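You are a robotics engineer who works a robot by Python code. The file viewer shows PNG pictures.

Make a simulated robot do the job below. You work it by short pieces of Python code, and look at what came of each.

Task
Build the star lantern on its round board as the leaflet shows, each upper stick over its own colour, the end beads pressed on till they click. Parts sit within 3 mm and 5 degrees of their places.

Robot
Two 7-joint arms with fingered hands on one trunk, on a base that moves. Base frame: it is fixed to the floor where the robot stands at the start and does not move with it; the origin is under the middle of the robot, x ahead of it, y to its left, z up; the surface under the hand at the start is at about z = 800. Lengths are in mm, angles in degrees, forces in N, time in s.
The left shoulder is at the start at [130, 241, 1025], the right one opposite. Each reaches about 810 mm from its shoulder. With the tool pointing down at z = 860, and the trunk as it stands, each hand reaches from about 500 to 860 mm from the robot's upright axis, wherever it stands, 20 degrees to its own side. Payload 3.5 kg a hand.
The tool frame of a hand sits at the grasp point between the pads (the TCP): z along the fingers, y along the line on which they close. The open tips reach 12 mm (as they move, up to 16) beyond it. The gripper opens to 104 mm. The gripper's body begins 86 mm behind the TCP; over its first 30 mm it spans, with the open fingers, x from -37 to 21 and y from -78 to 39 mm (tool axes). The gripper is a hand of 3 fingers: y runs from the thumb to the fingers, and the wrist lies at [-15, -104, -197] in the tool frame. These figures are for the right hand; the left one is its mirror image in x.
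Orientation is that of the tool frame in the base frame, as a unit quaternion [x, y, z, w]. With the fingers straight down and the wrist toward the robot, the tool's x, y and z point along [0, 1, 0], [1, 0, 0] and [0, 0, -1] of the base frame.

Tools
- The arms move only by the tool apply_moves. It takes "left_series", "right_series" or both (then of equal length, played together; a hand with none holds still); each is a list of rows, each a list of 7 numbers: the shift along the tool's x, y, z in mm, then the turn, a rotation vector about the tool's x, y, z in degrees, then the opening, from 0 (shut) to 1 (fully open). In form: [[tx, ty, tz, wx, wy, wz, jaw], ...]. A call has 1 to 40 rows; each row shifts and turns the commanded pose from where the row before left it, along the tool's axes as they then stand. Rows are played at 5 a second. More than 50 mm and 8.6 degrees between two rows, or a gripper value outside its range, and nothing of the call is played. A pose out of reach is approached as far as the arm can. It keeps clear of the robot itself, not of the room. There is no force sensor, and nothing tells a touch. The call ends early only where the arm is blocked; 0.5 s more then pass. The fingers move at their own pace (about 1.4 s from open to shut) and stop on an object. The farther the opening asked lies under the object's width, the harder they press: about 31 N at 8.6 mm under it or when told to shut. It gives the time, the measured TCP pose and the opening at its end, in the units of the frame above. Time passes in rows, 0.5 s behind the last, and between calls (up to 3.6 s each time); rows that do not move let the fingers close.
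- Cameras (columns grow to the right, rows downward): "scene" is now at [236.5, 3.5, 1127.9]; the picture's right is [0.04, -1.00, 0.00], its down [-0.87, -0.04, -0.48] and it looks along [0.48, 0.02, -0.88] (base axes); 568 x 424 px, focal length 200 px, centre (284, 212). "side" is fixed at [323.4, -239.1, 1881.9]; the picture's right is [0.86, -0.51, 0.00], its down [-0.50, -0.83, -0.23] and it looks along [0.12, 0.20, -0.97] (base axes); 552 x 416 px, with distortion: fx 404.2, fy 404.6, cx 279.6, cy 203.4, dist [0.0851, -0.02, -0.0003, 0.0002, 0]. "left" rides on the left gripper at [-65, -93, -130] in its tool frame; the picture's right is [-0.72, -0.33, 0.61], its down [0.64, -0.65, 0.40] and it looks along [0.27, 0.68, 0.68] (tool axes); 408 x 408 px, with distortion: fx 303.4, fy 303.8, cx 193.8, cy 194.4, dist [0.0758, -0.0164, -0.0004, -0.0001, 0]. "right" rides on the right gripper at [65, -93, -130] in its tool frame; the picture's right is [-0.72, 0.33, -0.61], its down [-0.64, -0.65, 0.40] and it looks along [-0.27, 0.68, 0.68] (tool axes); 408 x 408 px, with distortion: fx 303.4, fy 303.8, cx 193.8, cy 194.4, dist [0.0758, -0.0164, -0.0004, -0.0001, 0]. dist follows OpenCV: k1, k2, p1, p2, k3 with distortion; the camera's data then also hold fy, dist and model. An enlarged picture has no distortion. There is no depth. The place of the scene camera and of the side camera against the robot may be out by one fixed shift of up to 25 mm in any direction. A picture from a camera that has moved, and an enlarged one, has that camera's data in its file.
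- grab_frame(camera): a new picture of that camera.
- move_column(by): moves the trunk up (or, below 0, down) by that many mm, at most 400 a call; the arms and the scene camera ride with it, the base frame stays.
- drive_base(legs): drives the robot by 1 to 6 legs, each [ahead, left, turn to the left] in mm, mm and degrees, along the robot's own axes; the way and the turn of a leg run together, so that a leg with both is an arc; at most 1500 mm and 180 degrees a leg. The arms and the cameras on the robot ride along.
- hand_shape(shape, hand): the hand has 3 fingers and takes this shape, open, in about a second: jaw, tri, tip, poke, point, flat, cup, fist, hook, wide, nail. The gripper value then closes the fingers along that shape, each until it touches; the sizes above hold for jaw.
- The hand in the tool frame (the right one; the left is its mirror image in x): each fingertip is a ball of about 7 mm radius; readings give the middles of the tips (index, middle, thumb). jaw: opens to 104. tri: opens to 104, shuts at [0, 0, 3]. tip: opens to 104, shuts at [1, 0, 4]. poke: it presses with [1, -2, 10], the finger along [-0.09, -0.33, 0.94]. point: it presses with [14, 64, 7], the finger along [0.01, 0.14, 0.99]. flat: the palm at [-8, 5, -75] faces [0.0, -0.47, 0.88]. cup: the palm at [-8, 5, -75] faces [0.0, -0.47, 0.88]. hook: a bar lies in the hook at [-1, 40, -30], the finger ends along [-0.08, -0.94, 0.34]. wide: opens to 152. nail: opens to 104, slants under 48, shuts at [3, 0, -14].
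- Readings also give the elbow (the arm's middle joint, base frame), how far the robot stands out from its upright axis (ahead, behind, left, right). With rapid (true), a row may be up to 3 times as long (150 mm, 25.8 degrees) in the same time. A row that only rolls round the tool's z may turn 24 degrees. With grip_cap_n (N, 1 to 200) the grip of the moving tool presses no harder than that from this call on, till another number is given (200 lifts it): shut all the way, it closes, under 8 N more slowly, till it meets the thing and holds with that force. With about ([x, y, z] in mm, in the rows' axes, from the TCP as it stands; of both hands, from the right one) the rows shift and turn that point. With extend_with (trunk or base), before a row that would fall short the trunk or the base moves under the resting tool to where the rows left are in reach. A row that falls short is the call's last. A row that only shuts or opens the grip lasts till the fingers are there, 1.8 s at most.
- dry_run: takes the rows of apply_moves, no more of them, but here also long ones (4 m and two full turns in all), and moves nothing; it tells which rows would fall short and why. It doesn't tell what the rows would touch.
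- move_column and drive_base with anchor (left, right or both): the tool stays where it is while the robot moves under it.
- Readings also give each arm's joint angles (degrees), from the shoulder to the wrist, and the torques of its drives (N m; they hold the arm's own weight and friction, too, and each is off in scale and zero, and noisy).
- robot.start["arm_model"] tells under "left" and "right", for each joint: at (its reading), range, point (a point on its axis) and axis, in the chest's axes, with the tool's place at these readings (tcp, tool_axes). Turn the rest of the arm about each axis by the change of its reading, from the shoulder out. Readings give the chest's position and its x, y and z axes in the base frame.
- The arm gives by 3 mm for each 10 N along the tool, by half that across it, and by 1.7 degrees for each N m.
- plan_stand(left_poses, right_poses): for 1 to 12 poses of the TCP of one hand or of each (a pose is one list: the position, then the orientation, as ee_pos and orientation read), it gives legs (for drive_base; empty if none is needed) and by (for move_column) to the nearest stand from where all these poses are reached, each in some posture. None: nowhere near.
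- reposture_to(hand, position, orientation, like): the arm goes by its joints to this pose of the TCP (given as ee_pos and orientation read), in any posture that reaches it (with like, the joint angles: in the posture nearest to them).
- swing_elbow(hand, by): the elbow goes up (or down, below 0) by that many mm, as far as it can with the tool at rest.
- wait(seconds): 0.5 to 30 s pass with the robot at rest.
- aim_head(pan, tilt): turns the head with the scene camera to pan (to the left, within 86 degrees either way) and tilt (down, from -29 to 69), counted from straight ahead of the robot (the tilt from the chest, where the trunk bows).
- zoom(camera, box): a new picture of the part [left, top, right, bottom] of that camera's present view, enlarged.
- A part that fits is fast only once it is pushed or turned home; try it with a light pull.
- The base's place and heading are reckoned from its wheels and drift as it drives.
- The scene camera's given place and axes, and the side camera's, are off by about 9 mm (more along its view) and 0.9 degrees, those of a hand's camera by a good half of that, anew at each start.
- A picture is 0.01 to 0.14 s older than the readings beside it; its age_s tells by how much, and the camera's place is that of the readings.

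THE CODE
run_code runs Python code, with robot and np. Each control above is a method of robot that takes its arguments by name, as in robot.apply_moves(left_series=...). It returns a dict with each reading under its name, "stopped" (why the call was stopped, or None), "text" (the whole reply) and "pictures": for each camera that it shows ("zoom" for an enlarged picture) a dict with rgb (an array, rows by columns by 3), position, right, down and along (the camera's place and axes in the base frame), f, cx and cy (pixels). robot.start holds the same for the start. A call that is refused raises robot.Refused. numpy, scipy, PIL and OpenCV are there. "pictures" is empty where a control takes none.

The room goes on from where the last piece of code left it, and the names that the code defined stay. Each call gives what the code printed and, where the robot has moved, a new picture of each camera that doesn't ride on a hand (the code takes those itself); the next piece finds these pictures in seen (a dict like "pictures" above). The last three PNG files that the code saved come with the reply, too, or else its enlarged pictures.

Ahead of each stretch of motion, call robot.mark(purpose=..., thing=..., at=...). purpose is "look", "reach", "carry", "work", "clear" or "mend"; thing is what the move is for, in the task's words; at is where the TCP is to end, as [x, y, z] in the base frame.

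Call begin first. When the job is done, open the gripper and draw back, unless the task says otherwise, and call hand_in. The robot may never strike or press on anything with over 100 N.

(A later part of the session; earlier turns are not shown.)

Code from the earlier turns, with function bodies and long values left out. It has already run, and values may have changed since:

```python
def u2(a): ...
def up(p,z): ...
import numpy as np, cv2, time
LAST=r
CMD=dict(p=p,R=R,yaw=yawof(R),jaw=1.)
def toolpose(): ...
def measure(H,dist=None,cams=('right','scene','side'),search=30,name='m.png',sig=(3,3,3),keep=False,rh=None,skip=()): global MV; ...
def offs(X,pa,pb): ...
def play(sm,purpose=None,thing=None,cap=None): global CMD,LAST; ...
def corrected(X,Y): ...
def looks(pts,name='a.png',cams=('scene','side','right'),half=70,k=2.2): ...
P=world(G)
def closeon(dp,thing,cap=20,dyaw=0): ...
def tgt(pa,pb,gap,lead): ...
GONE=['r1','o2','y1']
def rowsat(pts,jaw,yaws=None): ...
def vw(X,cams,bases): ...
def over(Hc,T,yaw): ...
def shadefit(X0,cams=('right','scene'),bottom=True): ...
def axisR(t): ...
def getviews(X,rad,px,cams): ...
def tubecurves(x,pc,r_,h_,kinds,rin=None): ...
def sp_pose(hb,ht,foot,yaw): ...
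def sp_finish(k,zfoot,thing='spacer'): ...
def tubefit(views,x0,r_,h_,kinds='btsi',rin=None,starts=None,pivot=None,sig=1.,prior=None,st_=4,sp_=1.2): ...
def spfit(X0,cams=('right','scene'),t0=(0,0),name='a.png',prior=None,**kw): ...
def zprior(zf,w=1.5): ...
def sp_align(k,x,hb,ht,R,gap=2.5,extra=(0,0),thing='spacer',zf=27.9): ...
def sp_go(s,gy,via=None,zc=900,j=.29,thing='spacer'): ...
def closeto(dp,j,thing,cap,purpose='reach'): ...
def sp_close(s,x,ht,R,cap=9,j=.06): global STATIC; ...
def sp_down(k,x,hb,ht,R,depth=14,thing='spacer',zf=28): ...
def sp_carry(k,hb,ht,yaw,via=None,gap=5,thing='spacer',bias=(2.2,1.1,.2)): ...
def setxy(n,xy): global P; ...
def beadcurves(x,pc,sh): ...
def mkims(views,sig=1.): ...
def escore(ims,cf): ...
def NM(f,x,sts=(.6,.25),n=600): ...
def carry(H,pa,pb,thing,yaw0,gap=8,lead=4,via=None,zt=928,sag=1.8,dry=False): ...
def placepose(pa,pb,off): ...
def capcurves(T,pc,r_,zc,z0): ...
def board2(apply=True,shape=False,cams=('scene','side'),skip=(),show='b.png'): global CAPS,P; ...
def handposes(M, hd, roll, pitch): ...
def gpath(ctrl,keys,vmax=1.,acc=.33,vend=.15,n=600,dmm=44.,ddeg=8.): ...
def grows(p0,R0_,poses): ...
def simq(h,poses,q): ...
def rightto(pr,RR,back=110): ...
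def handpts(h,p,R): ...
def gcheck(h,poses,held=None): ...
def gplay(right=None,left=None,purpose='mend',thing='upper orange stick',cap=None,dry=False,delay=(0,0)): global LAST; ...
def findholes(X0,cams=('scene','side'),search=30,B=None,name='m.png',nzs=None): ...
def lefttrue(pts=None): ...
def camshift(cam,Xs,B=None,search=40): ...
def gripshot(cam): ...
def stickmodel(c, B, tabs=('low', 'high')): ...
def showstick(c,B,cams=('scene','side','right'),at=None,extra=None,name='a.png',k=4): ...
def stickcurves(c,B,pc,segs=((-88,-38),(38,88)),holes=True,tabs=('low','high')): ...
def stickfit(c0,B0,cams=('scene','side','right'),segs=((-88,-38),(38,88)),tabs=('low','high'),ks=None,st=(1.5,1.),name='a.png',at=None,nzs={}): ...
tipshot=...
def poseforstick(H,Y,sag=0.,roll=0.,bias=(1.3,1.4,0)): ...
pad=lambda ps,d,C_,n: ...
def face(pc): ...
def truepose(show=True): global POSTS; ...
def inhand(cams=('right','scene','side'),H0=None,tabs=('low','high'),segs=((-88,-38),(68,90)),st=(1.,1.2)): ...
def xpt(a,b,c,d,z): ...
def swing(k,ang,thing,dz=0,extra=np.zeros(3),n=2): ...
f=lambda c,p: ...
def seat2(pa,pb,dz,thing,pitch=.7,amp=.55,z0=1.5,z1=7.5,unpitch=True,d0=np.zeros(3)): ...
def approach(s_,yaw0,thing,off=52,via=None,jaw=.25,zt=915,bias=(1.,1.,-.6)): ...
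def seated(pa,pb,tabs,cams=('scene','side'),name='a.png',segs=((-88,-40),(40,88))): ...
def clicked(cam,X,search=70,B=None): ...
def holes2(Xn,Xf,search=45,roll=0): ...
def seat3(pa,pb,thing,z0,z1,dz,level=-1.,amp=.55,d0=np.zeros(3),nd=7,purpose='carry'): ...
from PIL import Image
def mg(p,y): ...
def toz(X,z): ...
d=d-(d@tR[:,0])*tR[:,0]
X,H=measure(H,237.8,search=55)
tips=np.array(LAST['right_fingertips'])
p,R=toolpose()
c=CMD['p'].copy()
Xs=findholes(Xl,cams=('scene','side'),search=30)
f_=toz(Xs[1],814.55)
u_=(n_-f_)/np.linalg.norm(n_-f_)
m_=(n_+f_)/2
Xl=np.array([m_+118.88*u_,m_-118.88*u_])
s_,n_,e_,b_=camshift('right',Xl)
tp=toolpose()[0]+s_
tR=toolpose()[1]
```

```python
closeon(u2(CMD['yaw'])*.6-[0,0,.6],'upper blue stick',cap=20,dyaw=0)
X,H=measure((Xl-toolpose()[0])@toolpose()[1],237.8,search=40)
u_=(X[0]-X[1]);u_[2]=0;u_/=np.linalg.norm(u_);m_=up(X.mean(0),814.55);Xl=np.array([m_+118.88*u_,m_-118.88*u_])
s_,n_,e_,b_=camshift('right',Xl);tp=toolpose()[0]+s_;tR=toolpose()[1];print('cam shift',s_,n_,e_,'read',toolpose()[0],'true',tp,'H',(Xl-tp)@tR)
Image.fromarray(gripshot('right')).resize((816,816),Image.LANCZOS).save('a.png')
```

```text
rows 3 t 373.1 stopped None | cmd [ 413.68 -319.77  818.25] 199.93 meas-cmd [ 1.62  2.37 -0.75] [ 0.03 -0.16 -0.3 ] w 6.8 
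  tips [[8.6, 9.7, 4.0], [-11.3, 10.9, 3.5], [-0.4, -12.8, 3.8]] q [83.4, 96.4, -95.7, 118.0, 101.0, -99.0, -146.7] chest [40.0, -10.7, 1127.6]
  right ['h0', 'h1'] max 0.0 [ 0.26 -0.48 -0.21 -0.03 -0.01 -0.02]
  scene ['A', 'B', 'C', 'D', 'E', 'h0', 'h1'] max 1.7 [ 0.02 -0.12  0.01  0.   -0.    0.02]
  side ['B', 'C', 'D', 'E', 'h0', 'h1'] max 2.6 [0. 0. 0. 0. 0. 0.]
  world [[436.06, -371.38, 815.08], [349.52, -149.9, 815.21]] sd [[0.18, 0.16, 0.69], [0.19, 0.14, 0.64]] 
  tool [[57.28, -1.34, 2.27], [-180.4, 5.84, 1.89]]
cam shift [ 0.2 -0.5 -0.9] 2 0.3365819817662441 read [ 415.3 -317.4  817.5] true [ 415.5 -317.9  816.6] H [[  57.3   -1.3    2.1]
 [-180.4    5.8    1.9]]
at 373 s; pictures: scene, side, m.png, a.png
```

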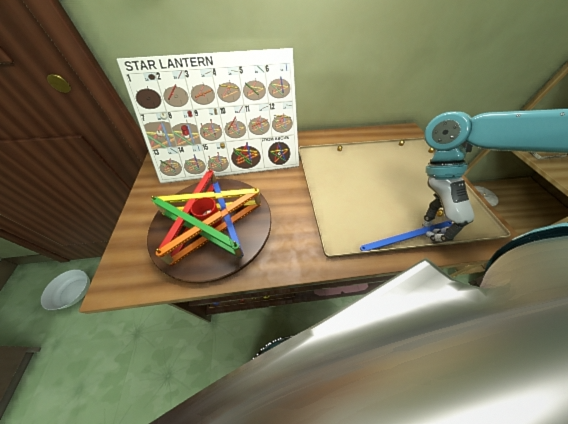

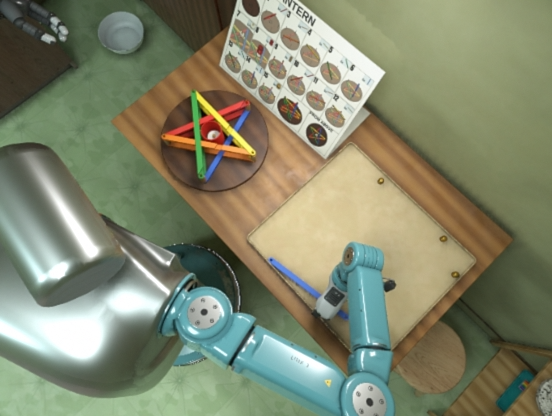

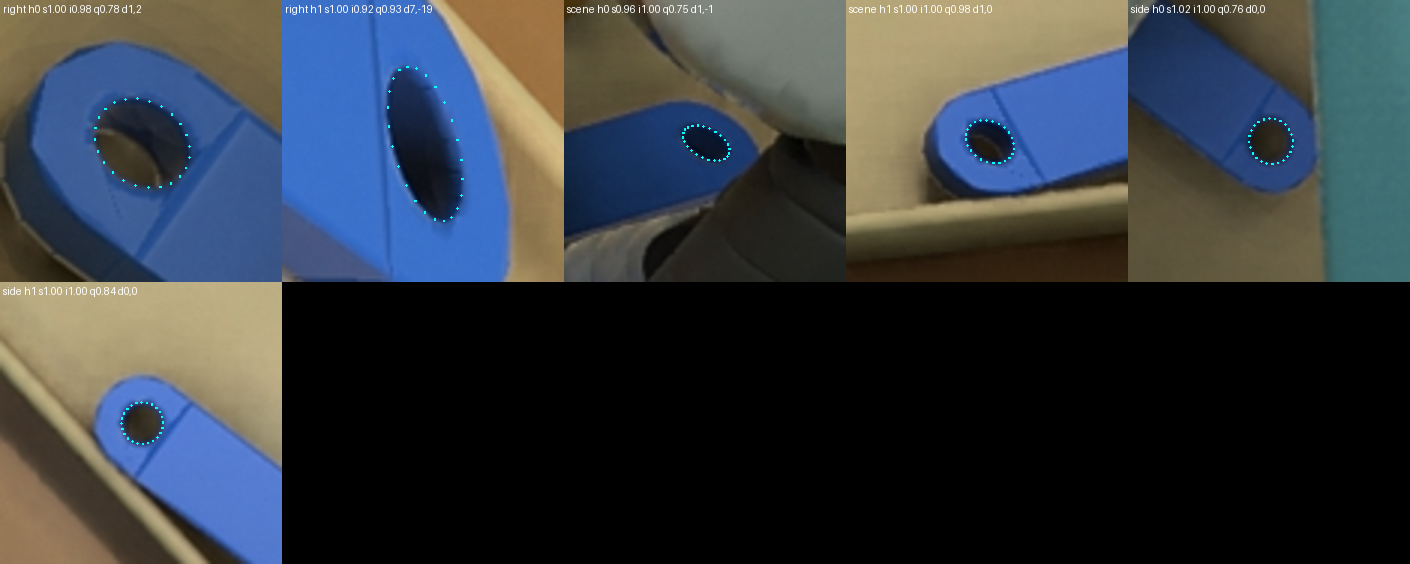

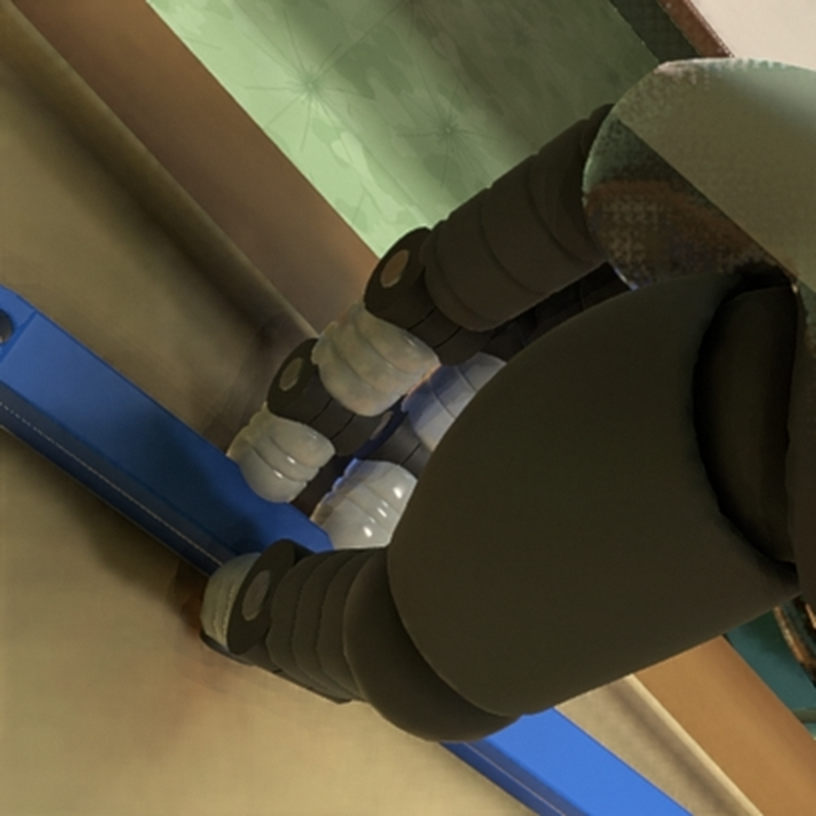

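```python
c=CMD['p'].copy()
play(rowsat([c+[0,0,3],c+[0,0,10],c+[0,0,21],c+[0,0,33]],0.,yaws=[-.6,-1,-1.5,-2]),'carry','upper blue stick')
X,H=measure(H,237.8,search=55)
H2,rv=inhand(H0=H,tabs=('high','high'))
```

```text
rows 4 t 374.4 stopped None | cmd [ 413.68 -319.77  851.25] 197.93 meas-cmd [ 1.02  1.47 -0.45] [ 0.03 -0.16  0.14] w 6.0 
  tips [[8.6, 9.7, 4.0], [-11.3, 10.9, 3.5], [1.1, -12.6, 2.8]] q [85.4, 99.0, -91.4, 119.8, 104.5, -104.2, -144.7] chest [40.2, -10.7, 1127.6]
  right ['h0'] max 0.1 [-0.24  0.73  0.04  0.01  0.    0.01]
  scene ['B', 'C', 'D', 'E', 'h0', 'h1'] max 2.8 [ 0.18 -0.15 -0.4  -0.    0.05  0.  ]
  side ['B', 'C', 'D', 'E', 'h0', 'h1'] max 2.8 [0. 0. 0. 0. 0. 0.]
  world [[434.64, -372.42, 850.62], [352.07, -149.81, 837.42]] sd [[0.19, 0.18, 0.79], [0.21, 0.18, 0.82]] 
  tool [[58.41, -2.16, 0.25], [-178.84, 7.29, 13.34]]
static [] [0. 0. 0. 0. 0. 0.] 0 true [ 415.09 -319.5   849.91] true-cmd [ 1.41  0.27 -1.34] true-read [ 0.39 -1.2  -0.89]
shift [-0.96  0.58  0.88] roll,pitch,yaw 2.4412756254775063 -0.1682589143847283 -0.014796575984065367
mid-plane at grip [ 0.  -0.4  7.4] roll,pitch,yaw [ 2.5  3.3 -2.3] H [[57.06140485229351, -2.437078691663847, -0.9107742422649638], [-180.11384979772268, 6.926005111154501, 12.875046132357625]]
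at 374 s; pictures: scene, side, m.png, a.png
```

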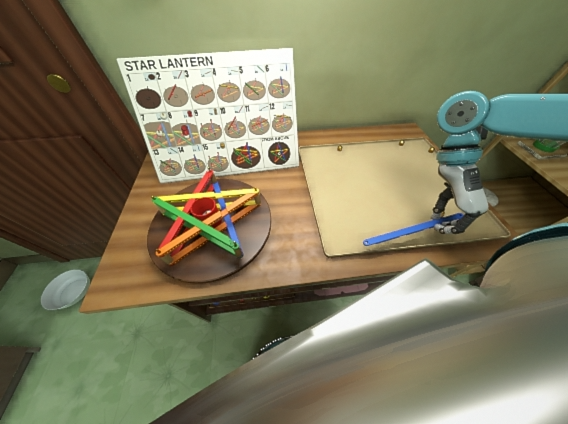

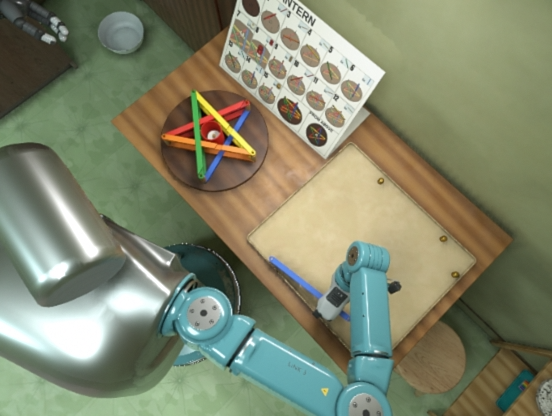

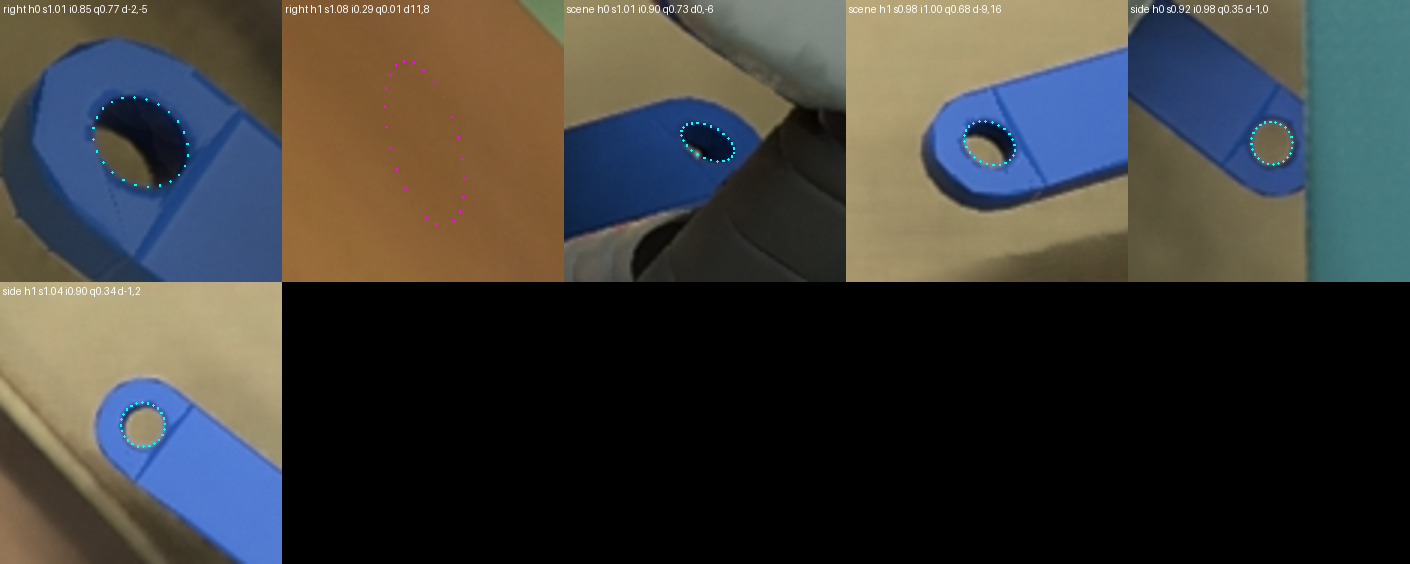

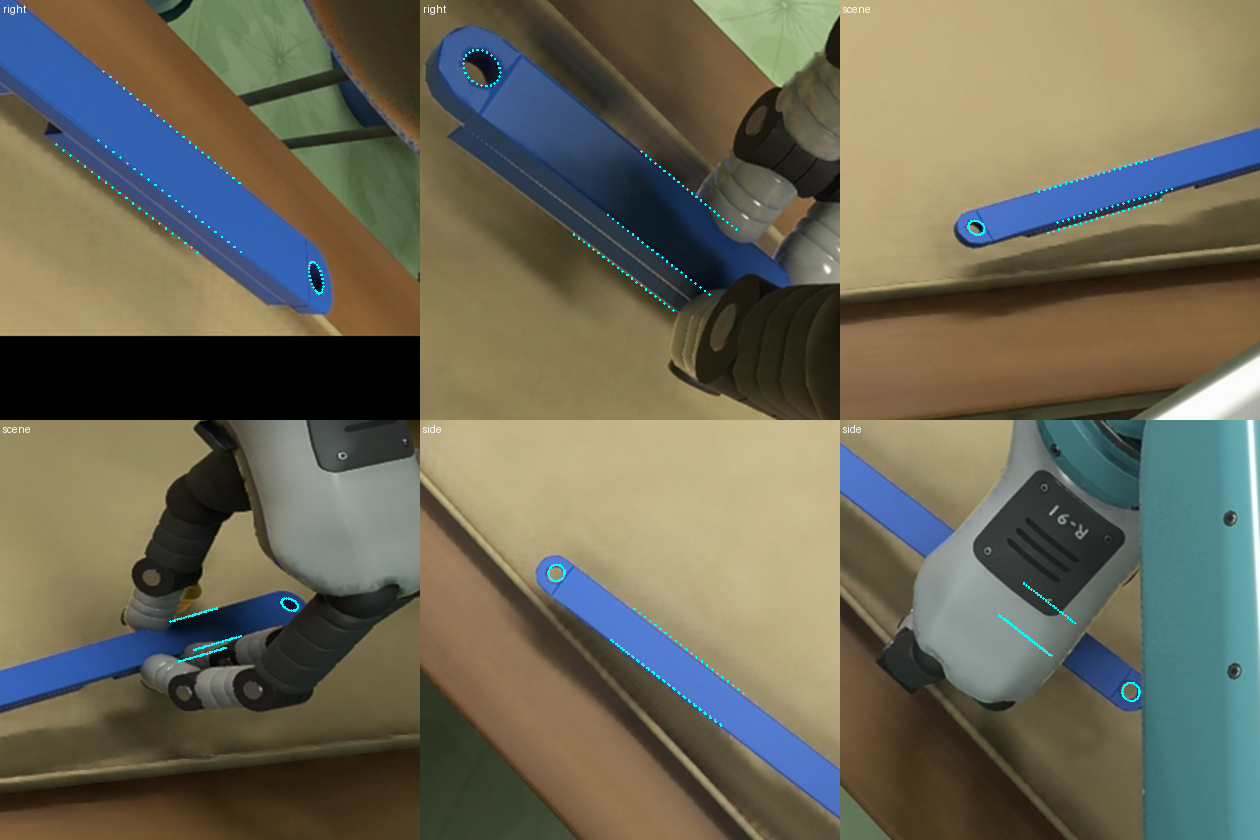

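```python
Hc=carry(H2,'E','A','upper blue stick',120,gap=8,lead=4,sag=.4)
X,H=measure(Hc,237.8,search=55);offs(X,'E','A')
```

```text
[356.  153.2 900.3] 117.05049578730404 [ 1.4 -2.4]
rows 18 t 378.4 stopped None | cmd [355.98 153.21 900.29] 117.05 meas-cmd [ 2.12  0.59 -0.19] [ 0.31 -0.11 -0.2 ] w 6.6 
  tips [[8.6, 9.7, 4.0], [-11.1, 10.1, 3.1], [1.5, -13.3, 3.0]] q [99.5, 37.8, -92.7, 117.5, 87.5, -49.8, -6.4] chest [39.7, -10.6, 1126.1]
  right ['B', 'E', 'h0'] max 1.8 [ 0.75  0.03 -0.05  0.01 -0.05 -0.12]
  scene ['B', 'C', 'D', 'E', 'h0', 'h1'] max 2.2 [ 0.17  0.07  0.04  0.    0.03 -0.03]
  side ['B', 'D', 'h0', 'h1'] max 2.2 [0. 0. 0. 0. 0. 0.]
  world [[306.19, 128.63, 894.92], [521.48, 229.35, 903.09]] sd [[0.12, 0.2, 0.56], [0.16, 0.23, 0.52]] 
  tool [[58.57, 1.16, 2.0], [-179.12, -5.71, 6.54]]
hole - post tip [[-1.2, 2.16, 14.72], [7.04, -13.97, 22.89]]
at 378 s; pictures: scene, side, m.png
```

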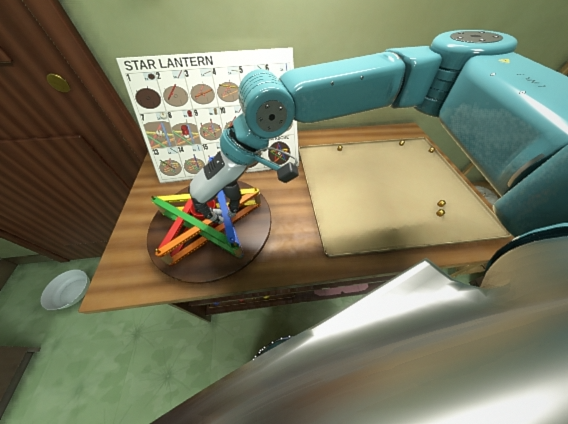

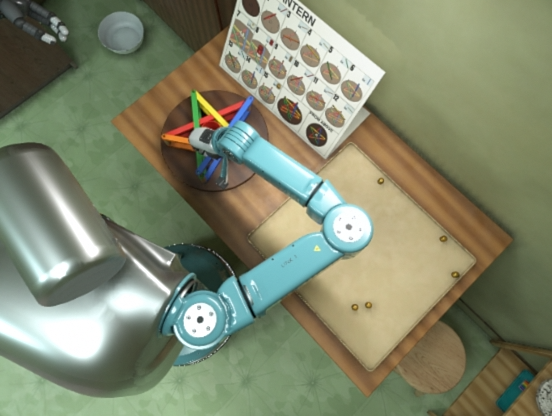

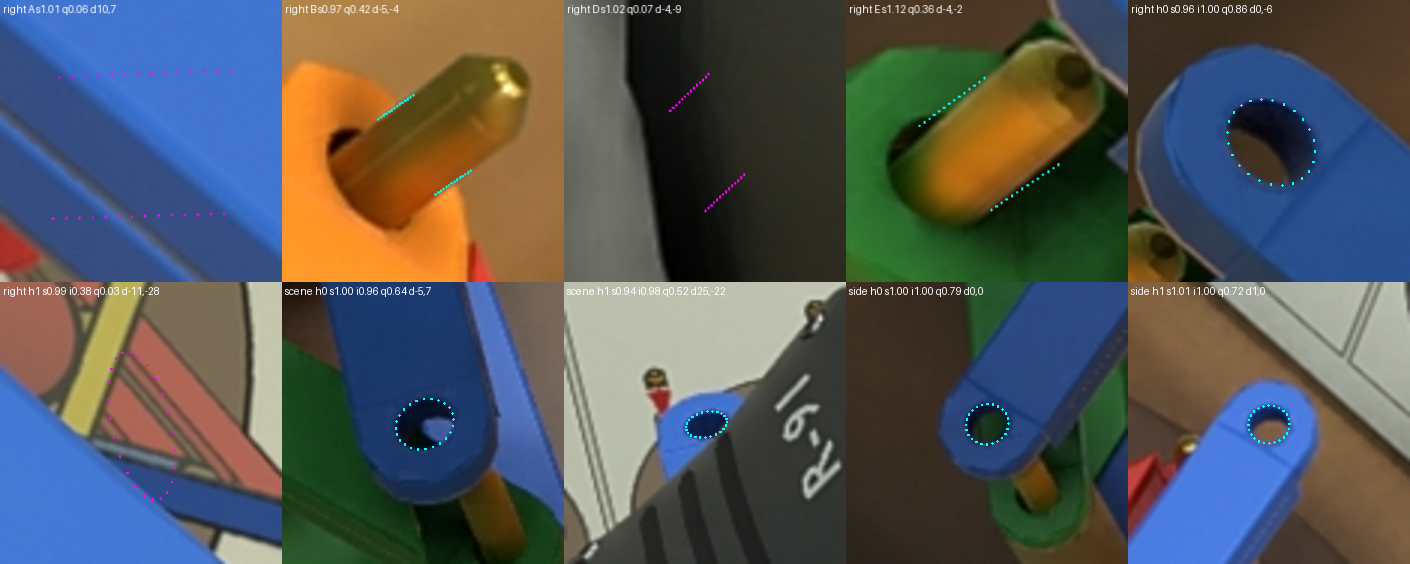

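```python
H2,rv=inhand(H0=H,tabs=('high','high'))
p2,y2,t2=corrected(X,tgt('E','A',3.5,2));print(p2-CMD['p'],y2,t2)
if abs(rv[0])<6:
    c=CMD['p'];y1=CMD['yaw'];t1=CMD['tilt']
    sm=np.array([np.r_[c+(p2-c)*f_,y1+(y2-y1)*min(1,f_*1.2),0.,t1+(t2-t1)*f_] for f_ in (.3,.65,.9,1.)])
    play(sm,'carry','upper blue stick')
    X,H=measure(H,237.8,search=40);offs(X,'E','A')
```

```text
static [] [0. 0. 0. 0. 0. 0.] 0 true [357.48 154.76 898.57] true-cmd [ 1.5   1.55 -1.73] true-read [-0.62  0.96 -1.53]
shift [-0.26  1.57  2.22] roll,pitch,yaw 0.2711179184278939 0.12808329821304826 -0.09552805418653099
mid-plane at grip [ 0. -2.  6.] roll,pitch,yaw [0.3 1.  1.7] H [[58.18678242728731, -0.2009752102305906, 0.049959369091650836], [-179.42837908172055, -7.464286066516632, 4.062058128236169]]
[-0.7  1.8 -5.5] 121.41217872110025 [ 0.3 -0.2]
rows 4 t 379.4 stopped None | cmd [355.23 154.99 894.8 ] 121.41 meas-cmd [0.67 1.61 0.3 ] [ 0.33 -0.1   0.27] w 6.3 
  tips [[8.6, 9.7, 4.0], [-11.1, 10.1, 3.1], [1.2, -12.9, 2.4]] q [97.8, 36.6, -91.6, 113.3, 94.9, -51.3, -16.3] chest [39.8, -10.6, 1126.1]
  right ['B', 'E', 'h0', 'h1'] max 1.5 [ 0.34 -0.13  0.54 -0.02  0.02  0.1 ]
  scene ['B', 'C', 'D', 'E', 'h0'] max 2.2 [ 0.01  0.03  0.12 -0.01 -0.03  0.02]
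  side ['B', 'D', 'h0', 'h1'] max 2.2 [0. 0. 0. 0. 0. 0.]
  world [[307.99, 125.41, 893.04], [512.64, 246.48, 890.08]] sd [[0.14, 0.19, 0.58], [0.16, 0.28, 0.56]] 
  tool [[57.4, -1.0, 2.01], [-180.29, -5.91, 7.32]]
hole - post tip [[0.6, -1.06, 12.84], [-1.81, 3.17, 9.88]]
at 379 s; pictures: scene, side, a.png, m.png
```

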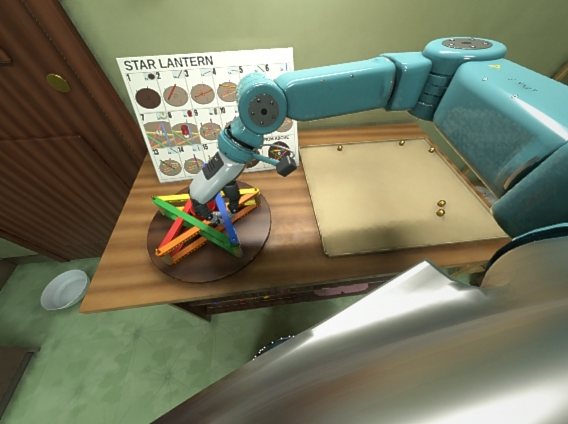

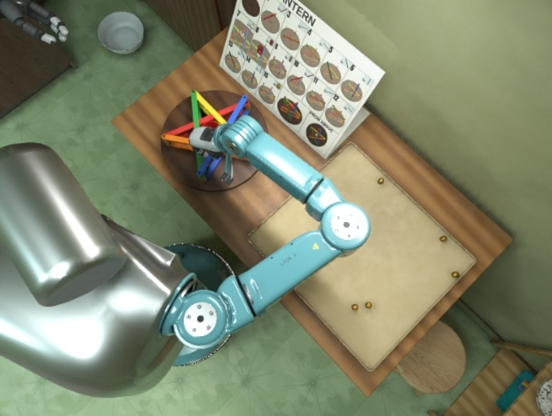

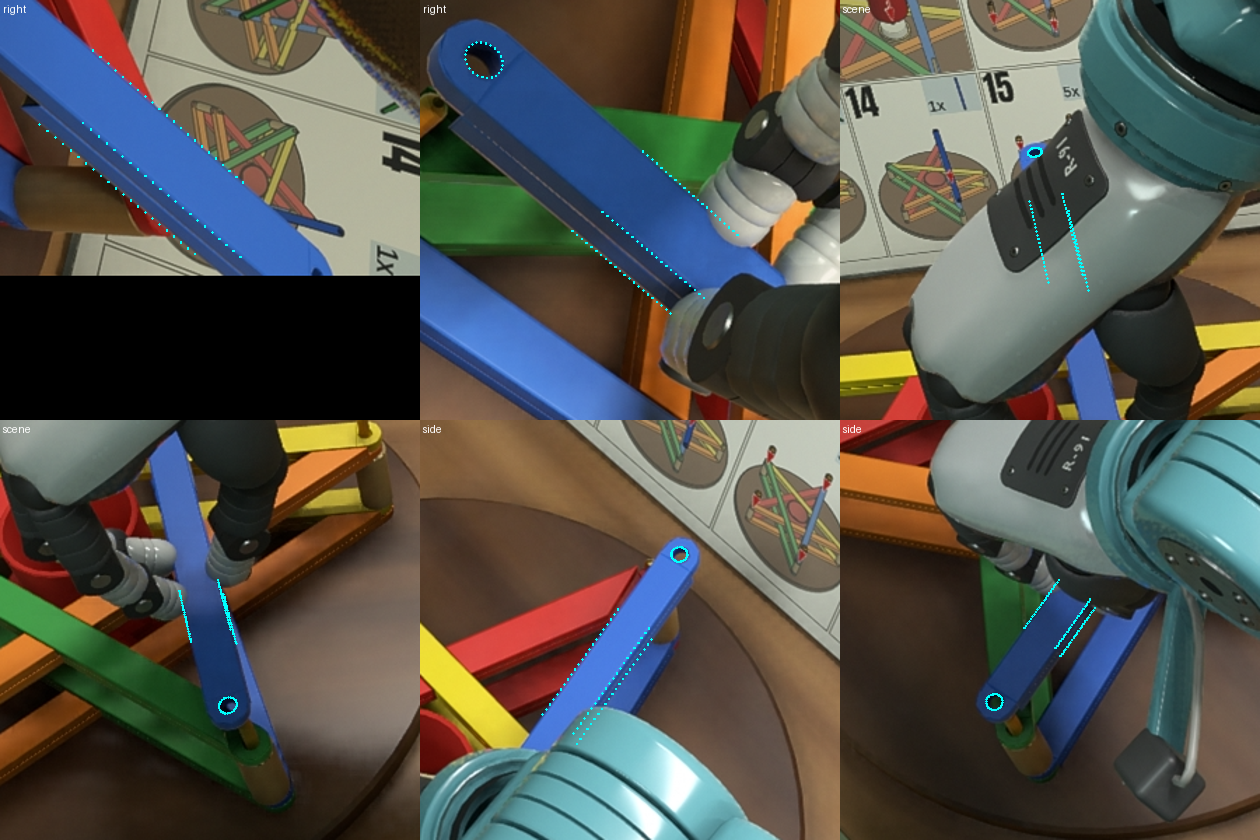

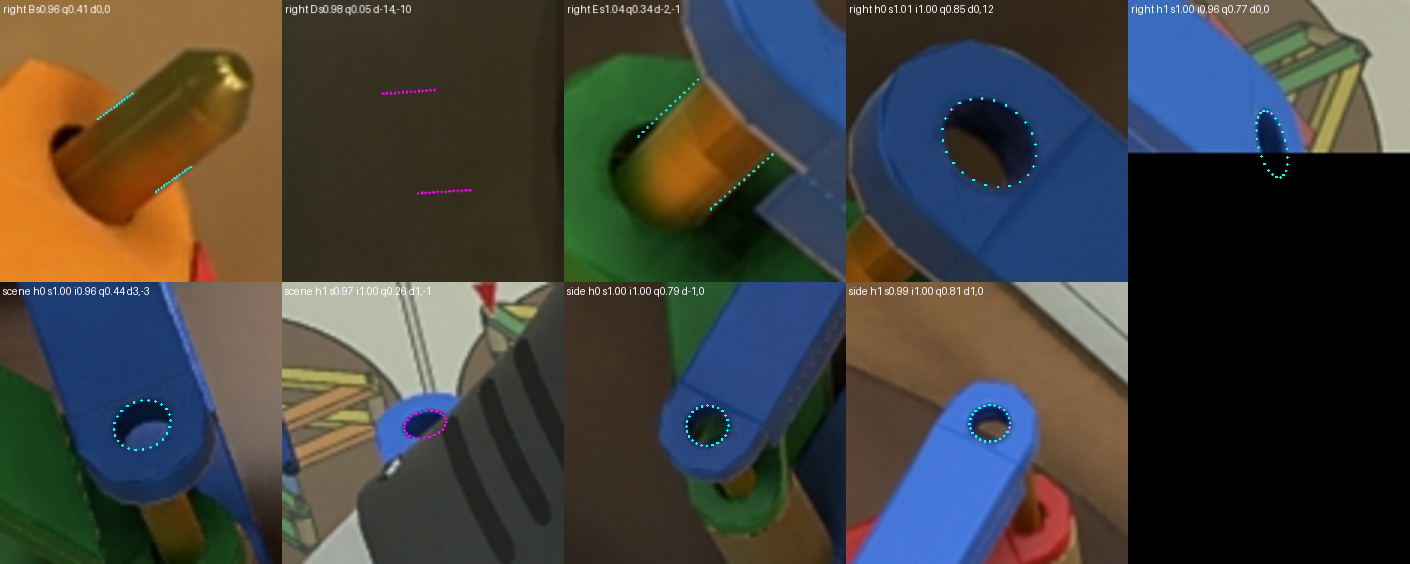

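```python
p2,y2,t2=corrected(X,tgt('E','A',1.2,2.5));print(p2-CMD['p'],y2,t2)
y2-=.15
c=CMD['p'];y1=CMD['yaw'];t1=CMD['tilt']
sm=np.array([np.r_[c+(p2-c)*f_,y1+(y2-y1)*min(1,f_*1.3),0.,t1+(t2-t1)*f_] for f_ in (.5,1.)])
play(sm,'carry','upper blue stick')
X,H=measure(H,237.8,search=30);offs(X,'E','A')
looks([P['Et'],P['At']],'a.png',cams=('scene','side','right','left'),half=90,k=1.7)
```

```text
[ 0.   0.1 -2.8] 120.2412345235781 [ 0.4 -0.3]
rows 2 t 380.2 stopped None | cmd [355.24 155.05 891.98] 120.09 meas-cmd [ 0.26  1.25 -0.18] [ 0.27 -0.01  0.18] w 6.3 
  tips [[8.6, 9.7, 4.0], [-11.1, 10.1, 3.1], [1.2, -12.9, 2.4]] q [97.6, 36.7, -92.0, 113.8, 93.4, -50.6, -14.3] chest [39.7, -10.6, 1126.1]
  right ['B', 'h0', 'h1'] max 0.6 [ 0.44 -0.5   0.46  0.02 -0.06  0.  ]
  scene ['B', 'C', 'D', 'h0'] max 1.4 [-0.11  0.1   0.23  0.03 -0.   -0.04]
  side ['B', 'D', 'h0', 'h1'] max 2.0 [0. 0. 0. 0. 0. 0.]
  world [[307.23, 126.8, 889.68], [514.52, 243.34, 886.95]] sd [[0.16, 0.27, 0.73], [0.16, 0.33, 0.62]] 
  tool [[56.7, -0.51, 1.93], [-181.02, -4.39, 7.33]]
hole - post tip [[-0.16, 0.33, 9.47], [0.08, 0.02, 6.74]]
at 380 s; pictures: scene, side, m.png, a.png
```

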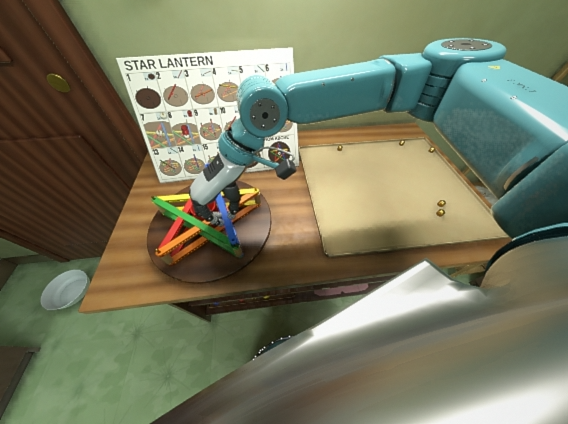

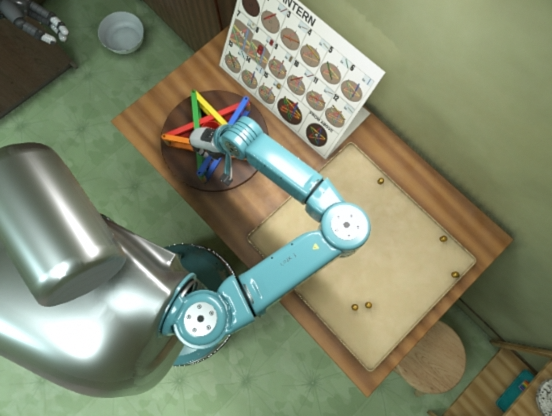

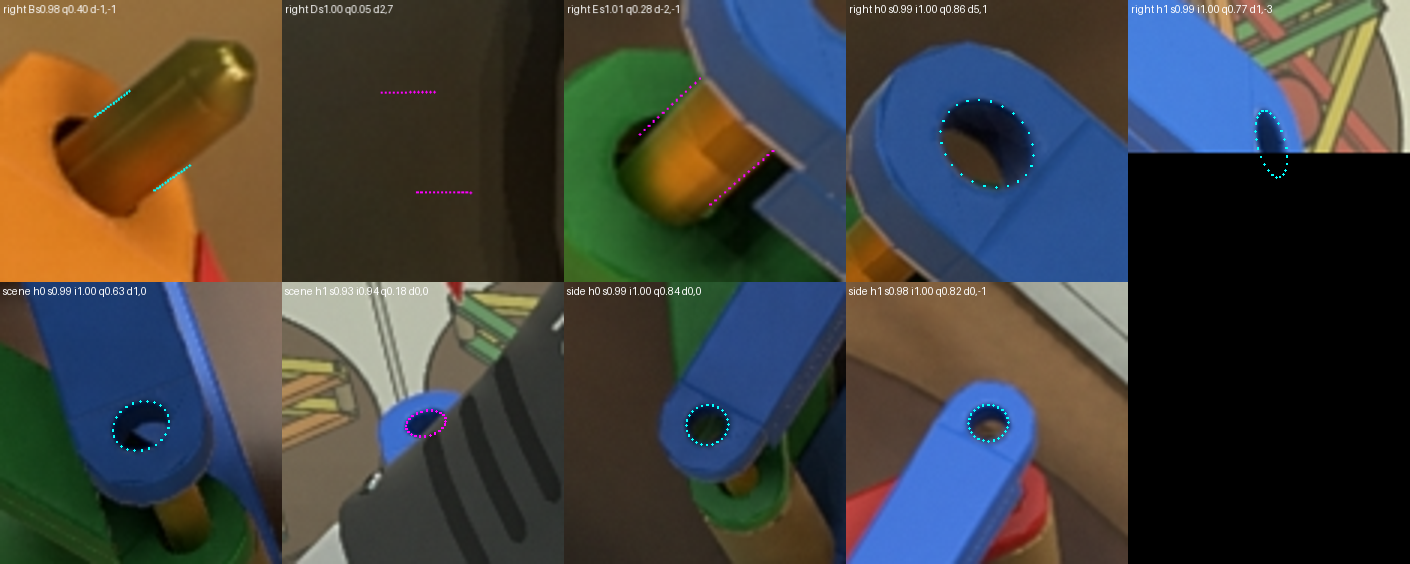

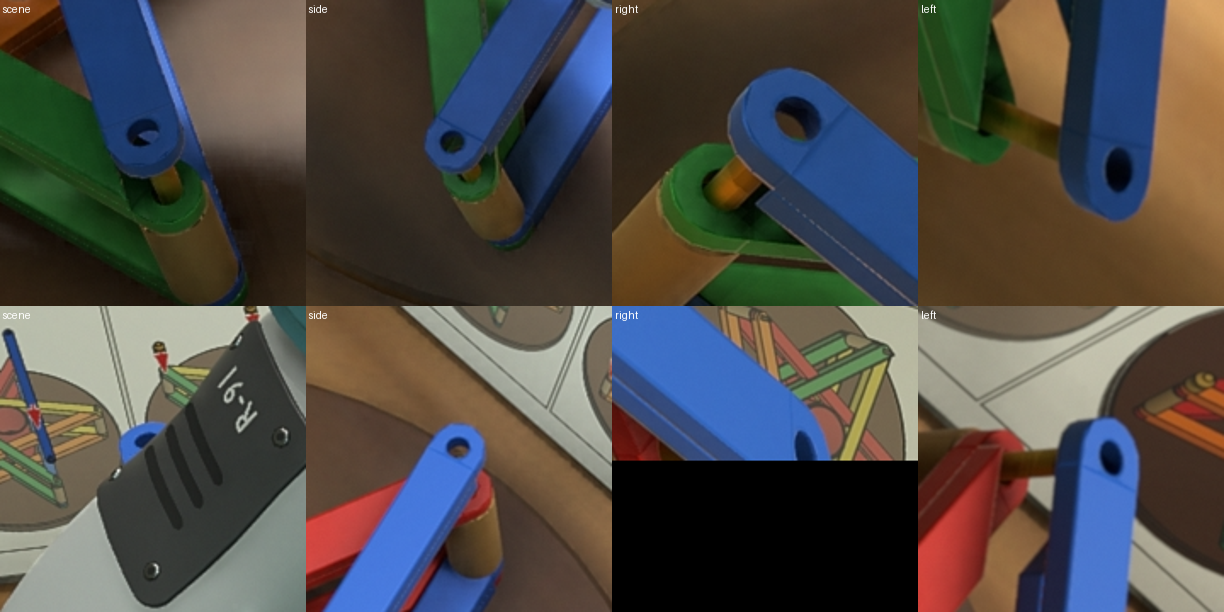

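```python
c=CMD['p'].copy()
play(rowsat([c-[0,0,1.5],c-[0,0,3.5],c-[0,0,5.5],c-[0,0,8],c-[0,0,10]],0.),'carry','upper blue stick')
looks([P['Et'],P['At']],'a.png',cams=('scene','side','right','left'),half=90,k=1.7)
H2,rv=inhand(H0=H,tabs=('high','high'))
```

```text
rows 5 t 381.6 stopped None | cmd [355.24 155.05 881.98] 120.09 meas-cmd [ 0.66  1.55 -0.28] [ 0.3  -0.12  0.29] w 7.1 
  tips [[3.8, 10.0, 3.8], [-11.1, 10.1, 3.1], [1.2, -12.3, 3.4]] q [96.5, 36.6, -92.5, 113.4, 92.4, -49.9, -14.8] chest [39.6, -10.5, 1126.0]
static [] [0. 0. 0. 0. 0. 0.] 0 true [357.75 156.39 882.26] true-cmd [2.51 1.34 0.29] true-read [ 1.85 -0.21  0.56]
shift [ 1.96 -0.16  2.7 ] roll,pitch,yaw -1.9507768752456758 0.9915916756403726 -0.16325405719805913
mid-plane at grip [ 0.  -1.1  6.6] roll,pitch,yaw [-2.   0.3  1.1] H [[58.564160200344034, -0.11401888149498819, 1.2462063503042209], [-179.14718789931598, -4.746706029399046, 2.5387984870232234]]
at 382 s; pictures: scene, side, a.png
```

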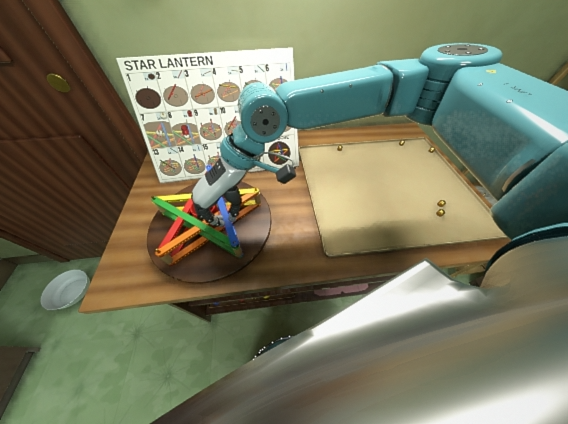

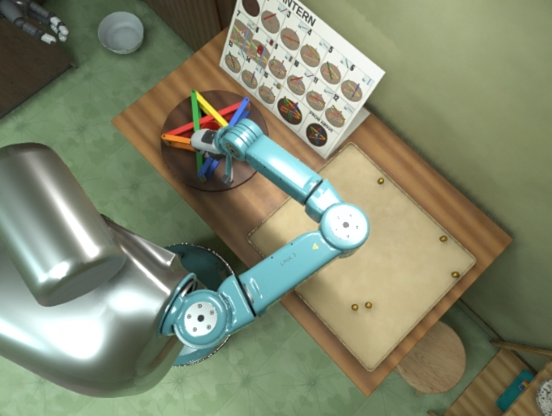

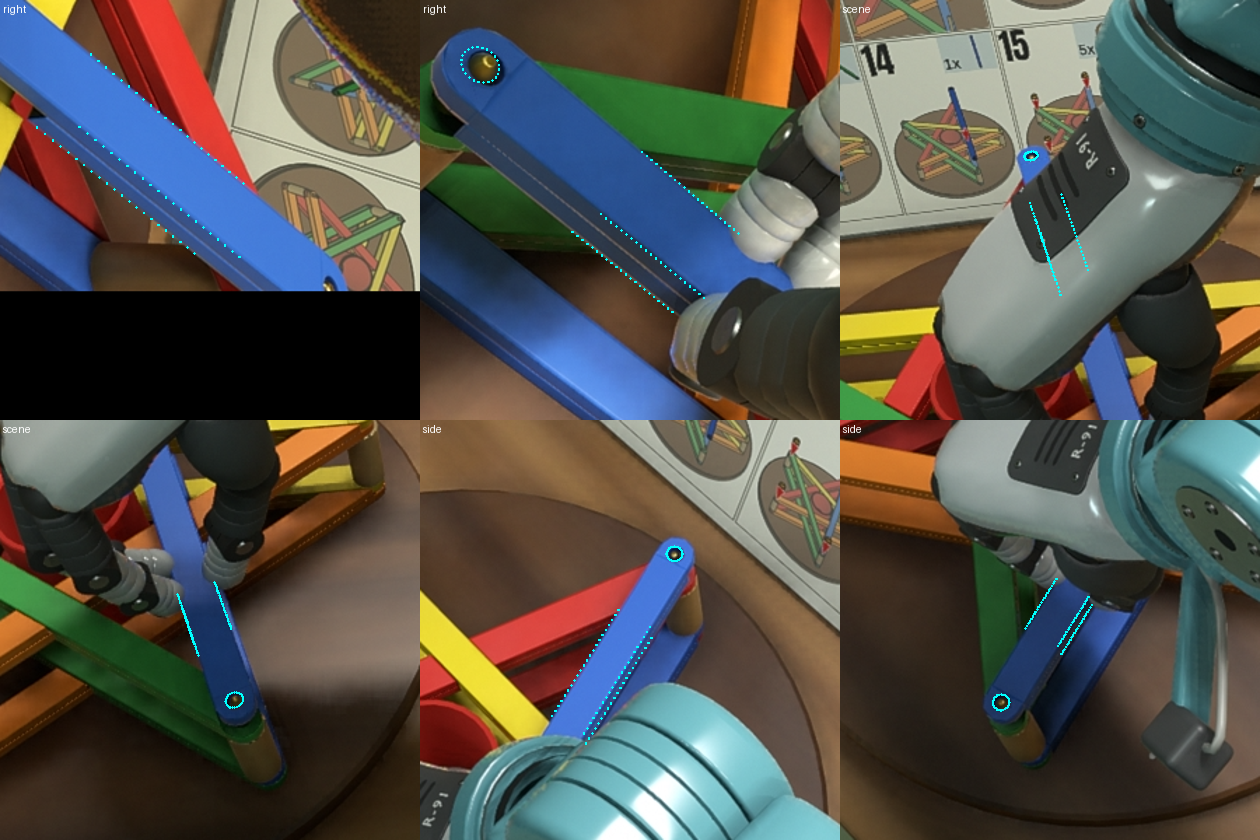

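```python
xo=xpt('E','A','B','C',871);xy_=xpt('E','A','C','D',871)
looks([up(P['Et'],876),xo,xy_,up(P['At'],876)],'a.png',cams=('scene','side','right','left'),half=90,k=1.7)
tp,tR=truepose();print(tp+H2@tR.T)
```

```text
static [] [0. 0. 0. 0. 0. 0.] 0 true [357.75 156.39 882.26] true-cmd [2.51 1.34 0.29] true-read [ 1.85 -0.21  0.56]
[[307.3 126.7 880.3]
 [514.7 242.9 881.9]]
at 382 s; pictures: a.png
```

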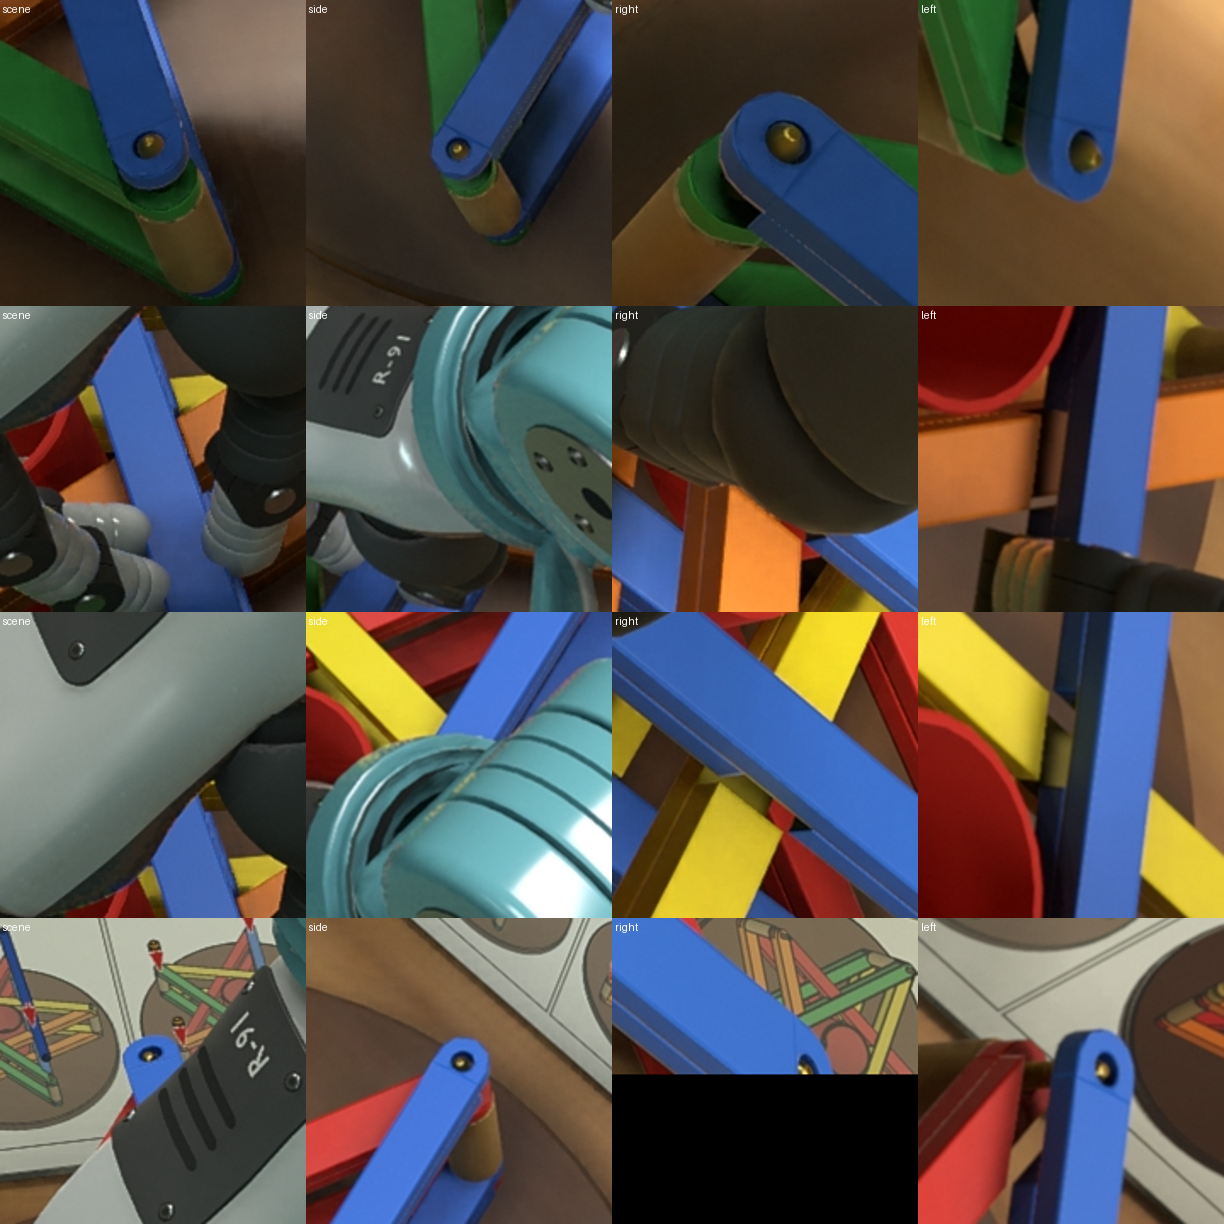

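```python
def gapto(q,a,b):
    d=(P[b+'t']-P[a+'t'])/237.76;l=np.cross([0,0,1.],d);lat=abs((q-P[a+'t'])@l)-7;h=max(q[2]-871.2,0);return np.hypot(max(lat,0),h)
for tip in ([3.8,10,3.8],[-11.1,10.1,3.1],[-11.1,19,4.]):
    qs=[tp-[0,0,9.5]+tR@(np.array(tip)+s*np.array([0,.64,-.77])) for s in (0,4,8,12,16)]
    print(tip,'orange',[round(gapto(q,'B','C')-7,1) for q in qs],'green',[round(gapto(q,'D','E')-7,1) for q in qs])
```

```text
[3.8, 10, 3.8] orange [np.float64(16.9), np.float64(16.2), np.float64(15.8), np.float64(15.9), np.float64(16.4)] green [np.float64(9.0), np.float64(6.9), np.float64(5.5), np.float64(5.0), np.float64(5.7)]
[-11.1, 10.1, 3.1] orange [np.float64(2.6), np.float64(2.1), np.float64(2.6), np.float64(4.0), np.float64(6.0)] green [np.float64(17.5), np.float64(15.4), np.float64(13.9), np.float64(12.8), np.float64(12.5)]
[-11.1, 19, 4.0] orange [np.float64(0.0), np.float64(-0.6), np.float64(-0.1), np.float64(1.6), np.float64(4.1)] green [np.float64(10.2), np.float64(8.1), np.float64(6.6), np.float64(6.0), np.float64(6.5)]
at 382 s; pictures: none, as the robot has not moved
```

```python
seat3('E','A','upper blue stick',3.6,8.6,9.6,level=.45,amp=.5)
looks([up(P['Et'],871),xo,xy_,up(P['At'],871)],'b.png',cams=('scene','side','right','left'),half=90,k=1.7)
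seated('E','A',('high','high'),cams=('scene','side','right','left'),segs=((-88,-40),(70,90)))
```

```text
rows 10 t 383.7 stopped None | cmd [355.24 155.05 872.38] 120.09 meas-cmd [0.46 1.55 3.72] [ 0.32 -0.21  0.04] w 6.7 
  tips [[3.8, 10.0, 3.8], [-11.1, 10.1, 3.1], [0.0, -13.7, 2.5]] q [96.4, 36.4, -93.8, 113.1, 92.0, -48.8, -14.6] chest [38.8, -10.6, 1127.6]
shift [ 0.21 -1.95  0.44] roll,pitch,yaw -2.329862600411838 -0.2911790991011067 0.7130237670635218
E [-0.4  0.3  1. ] A [-1.9  2.9 -0.1]
at 384 s; pictures: scene, side, b.png, a.png
```

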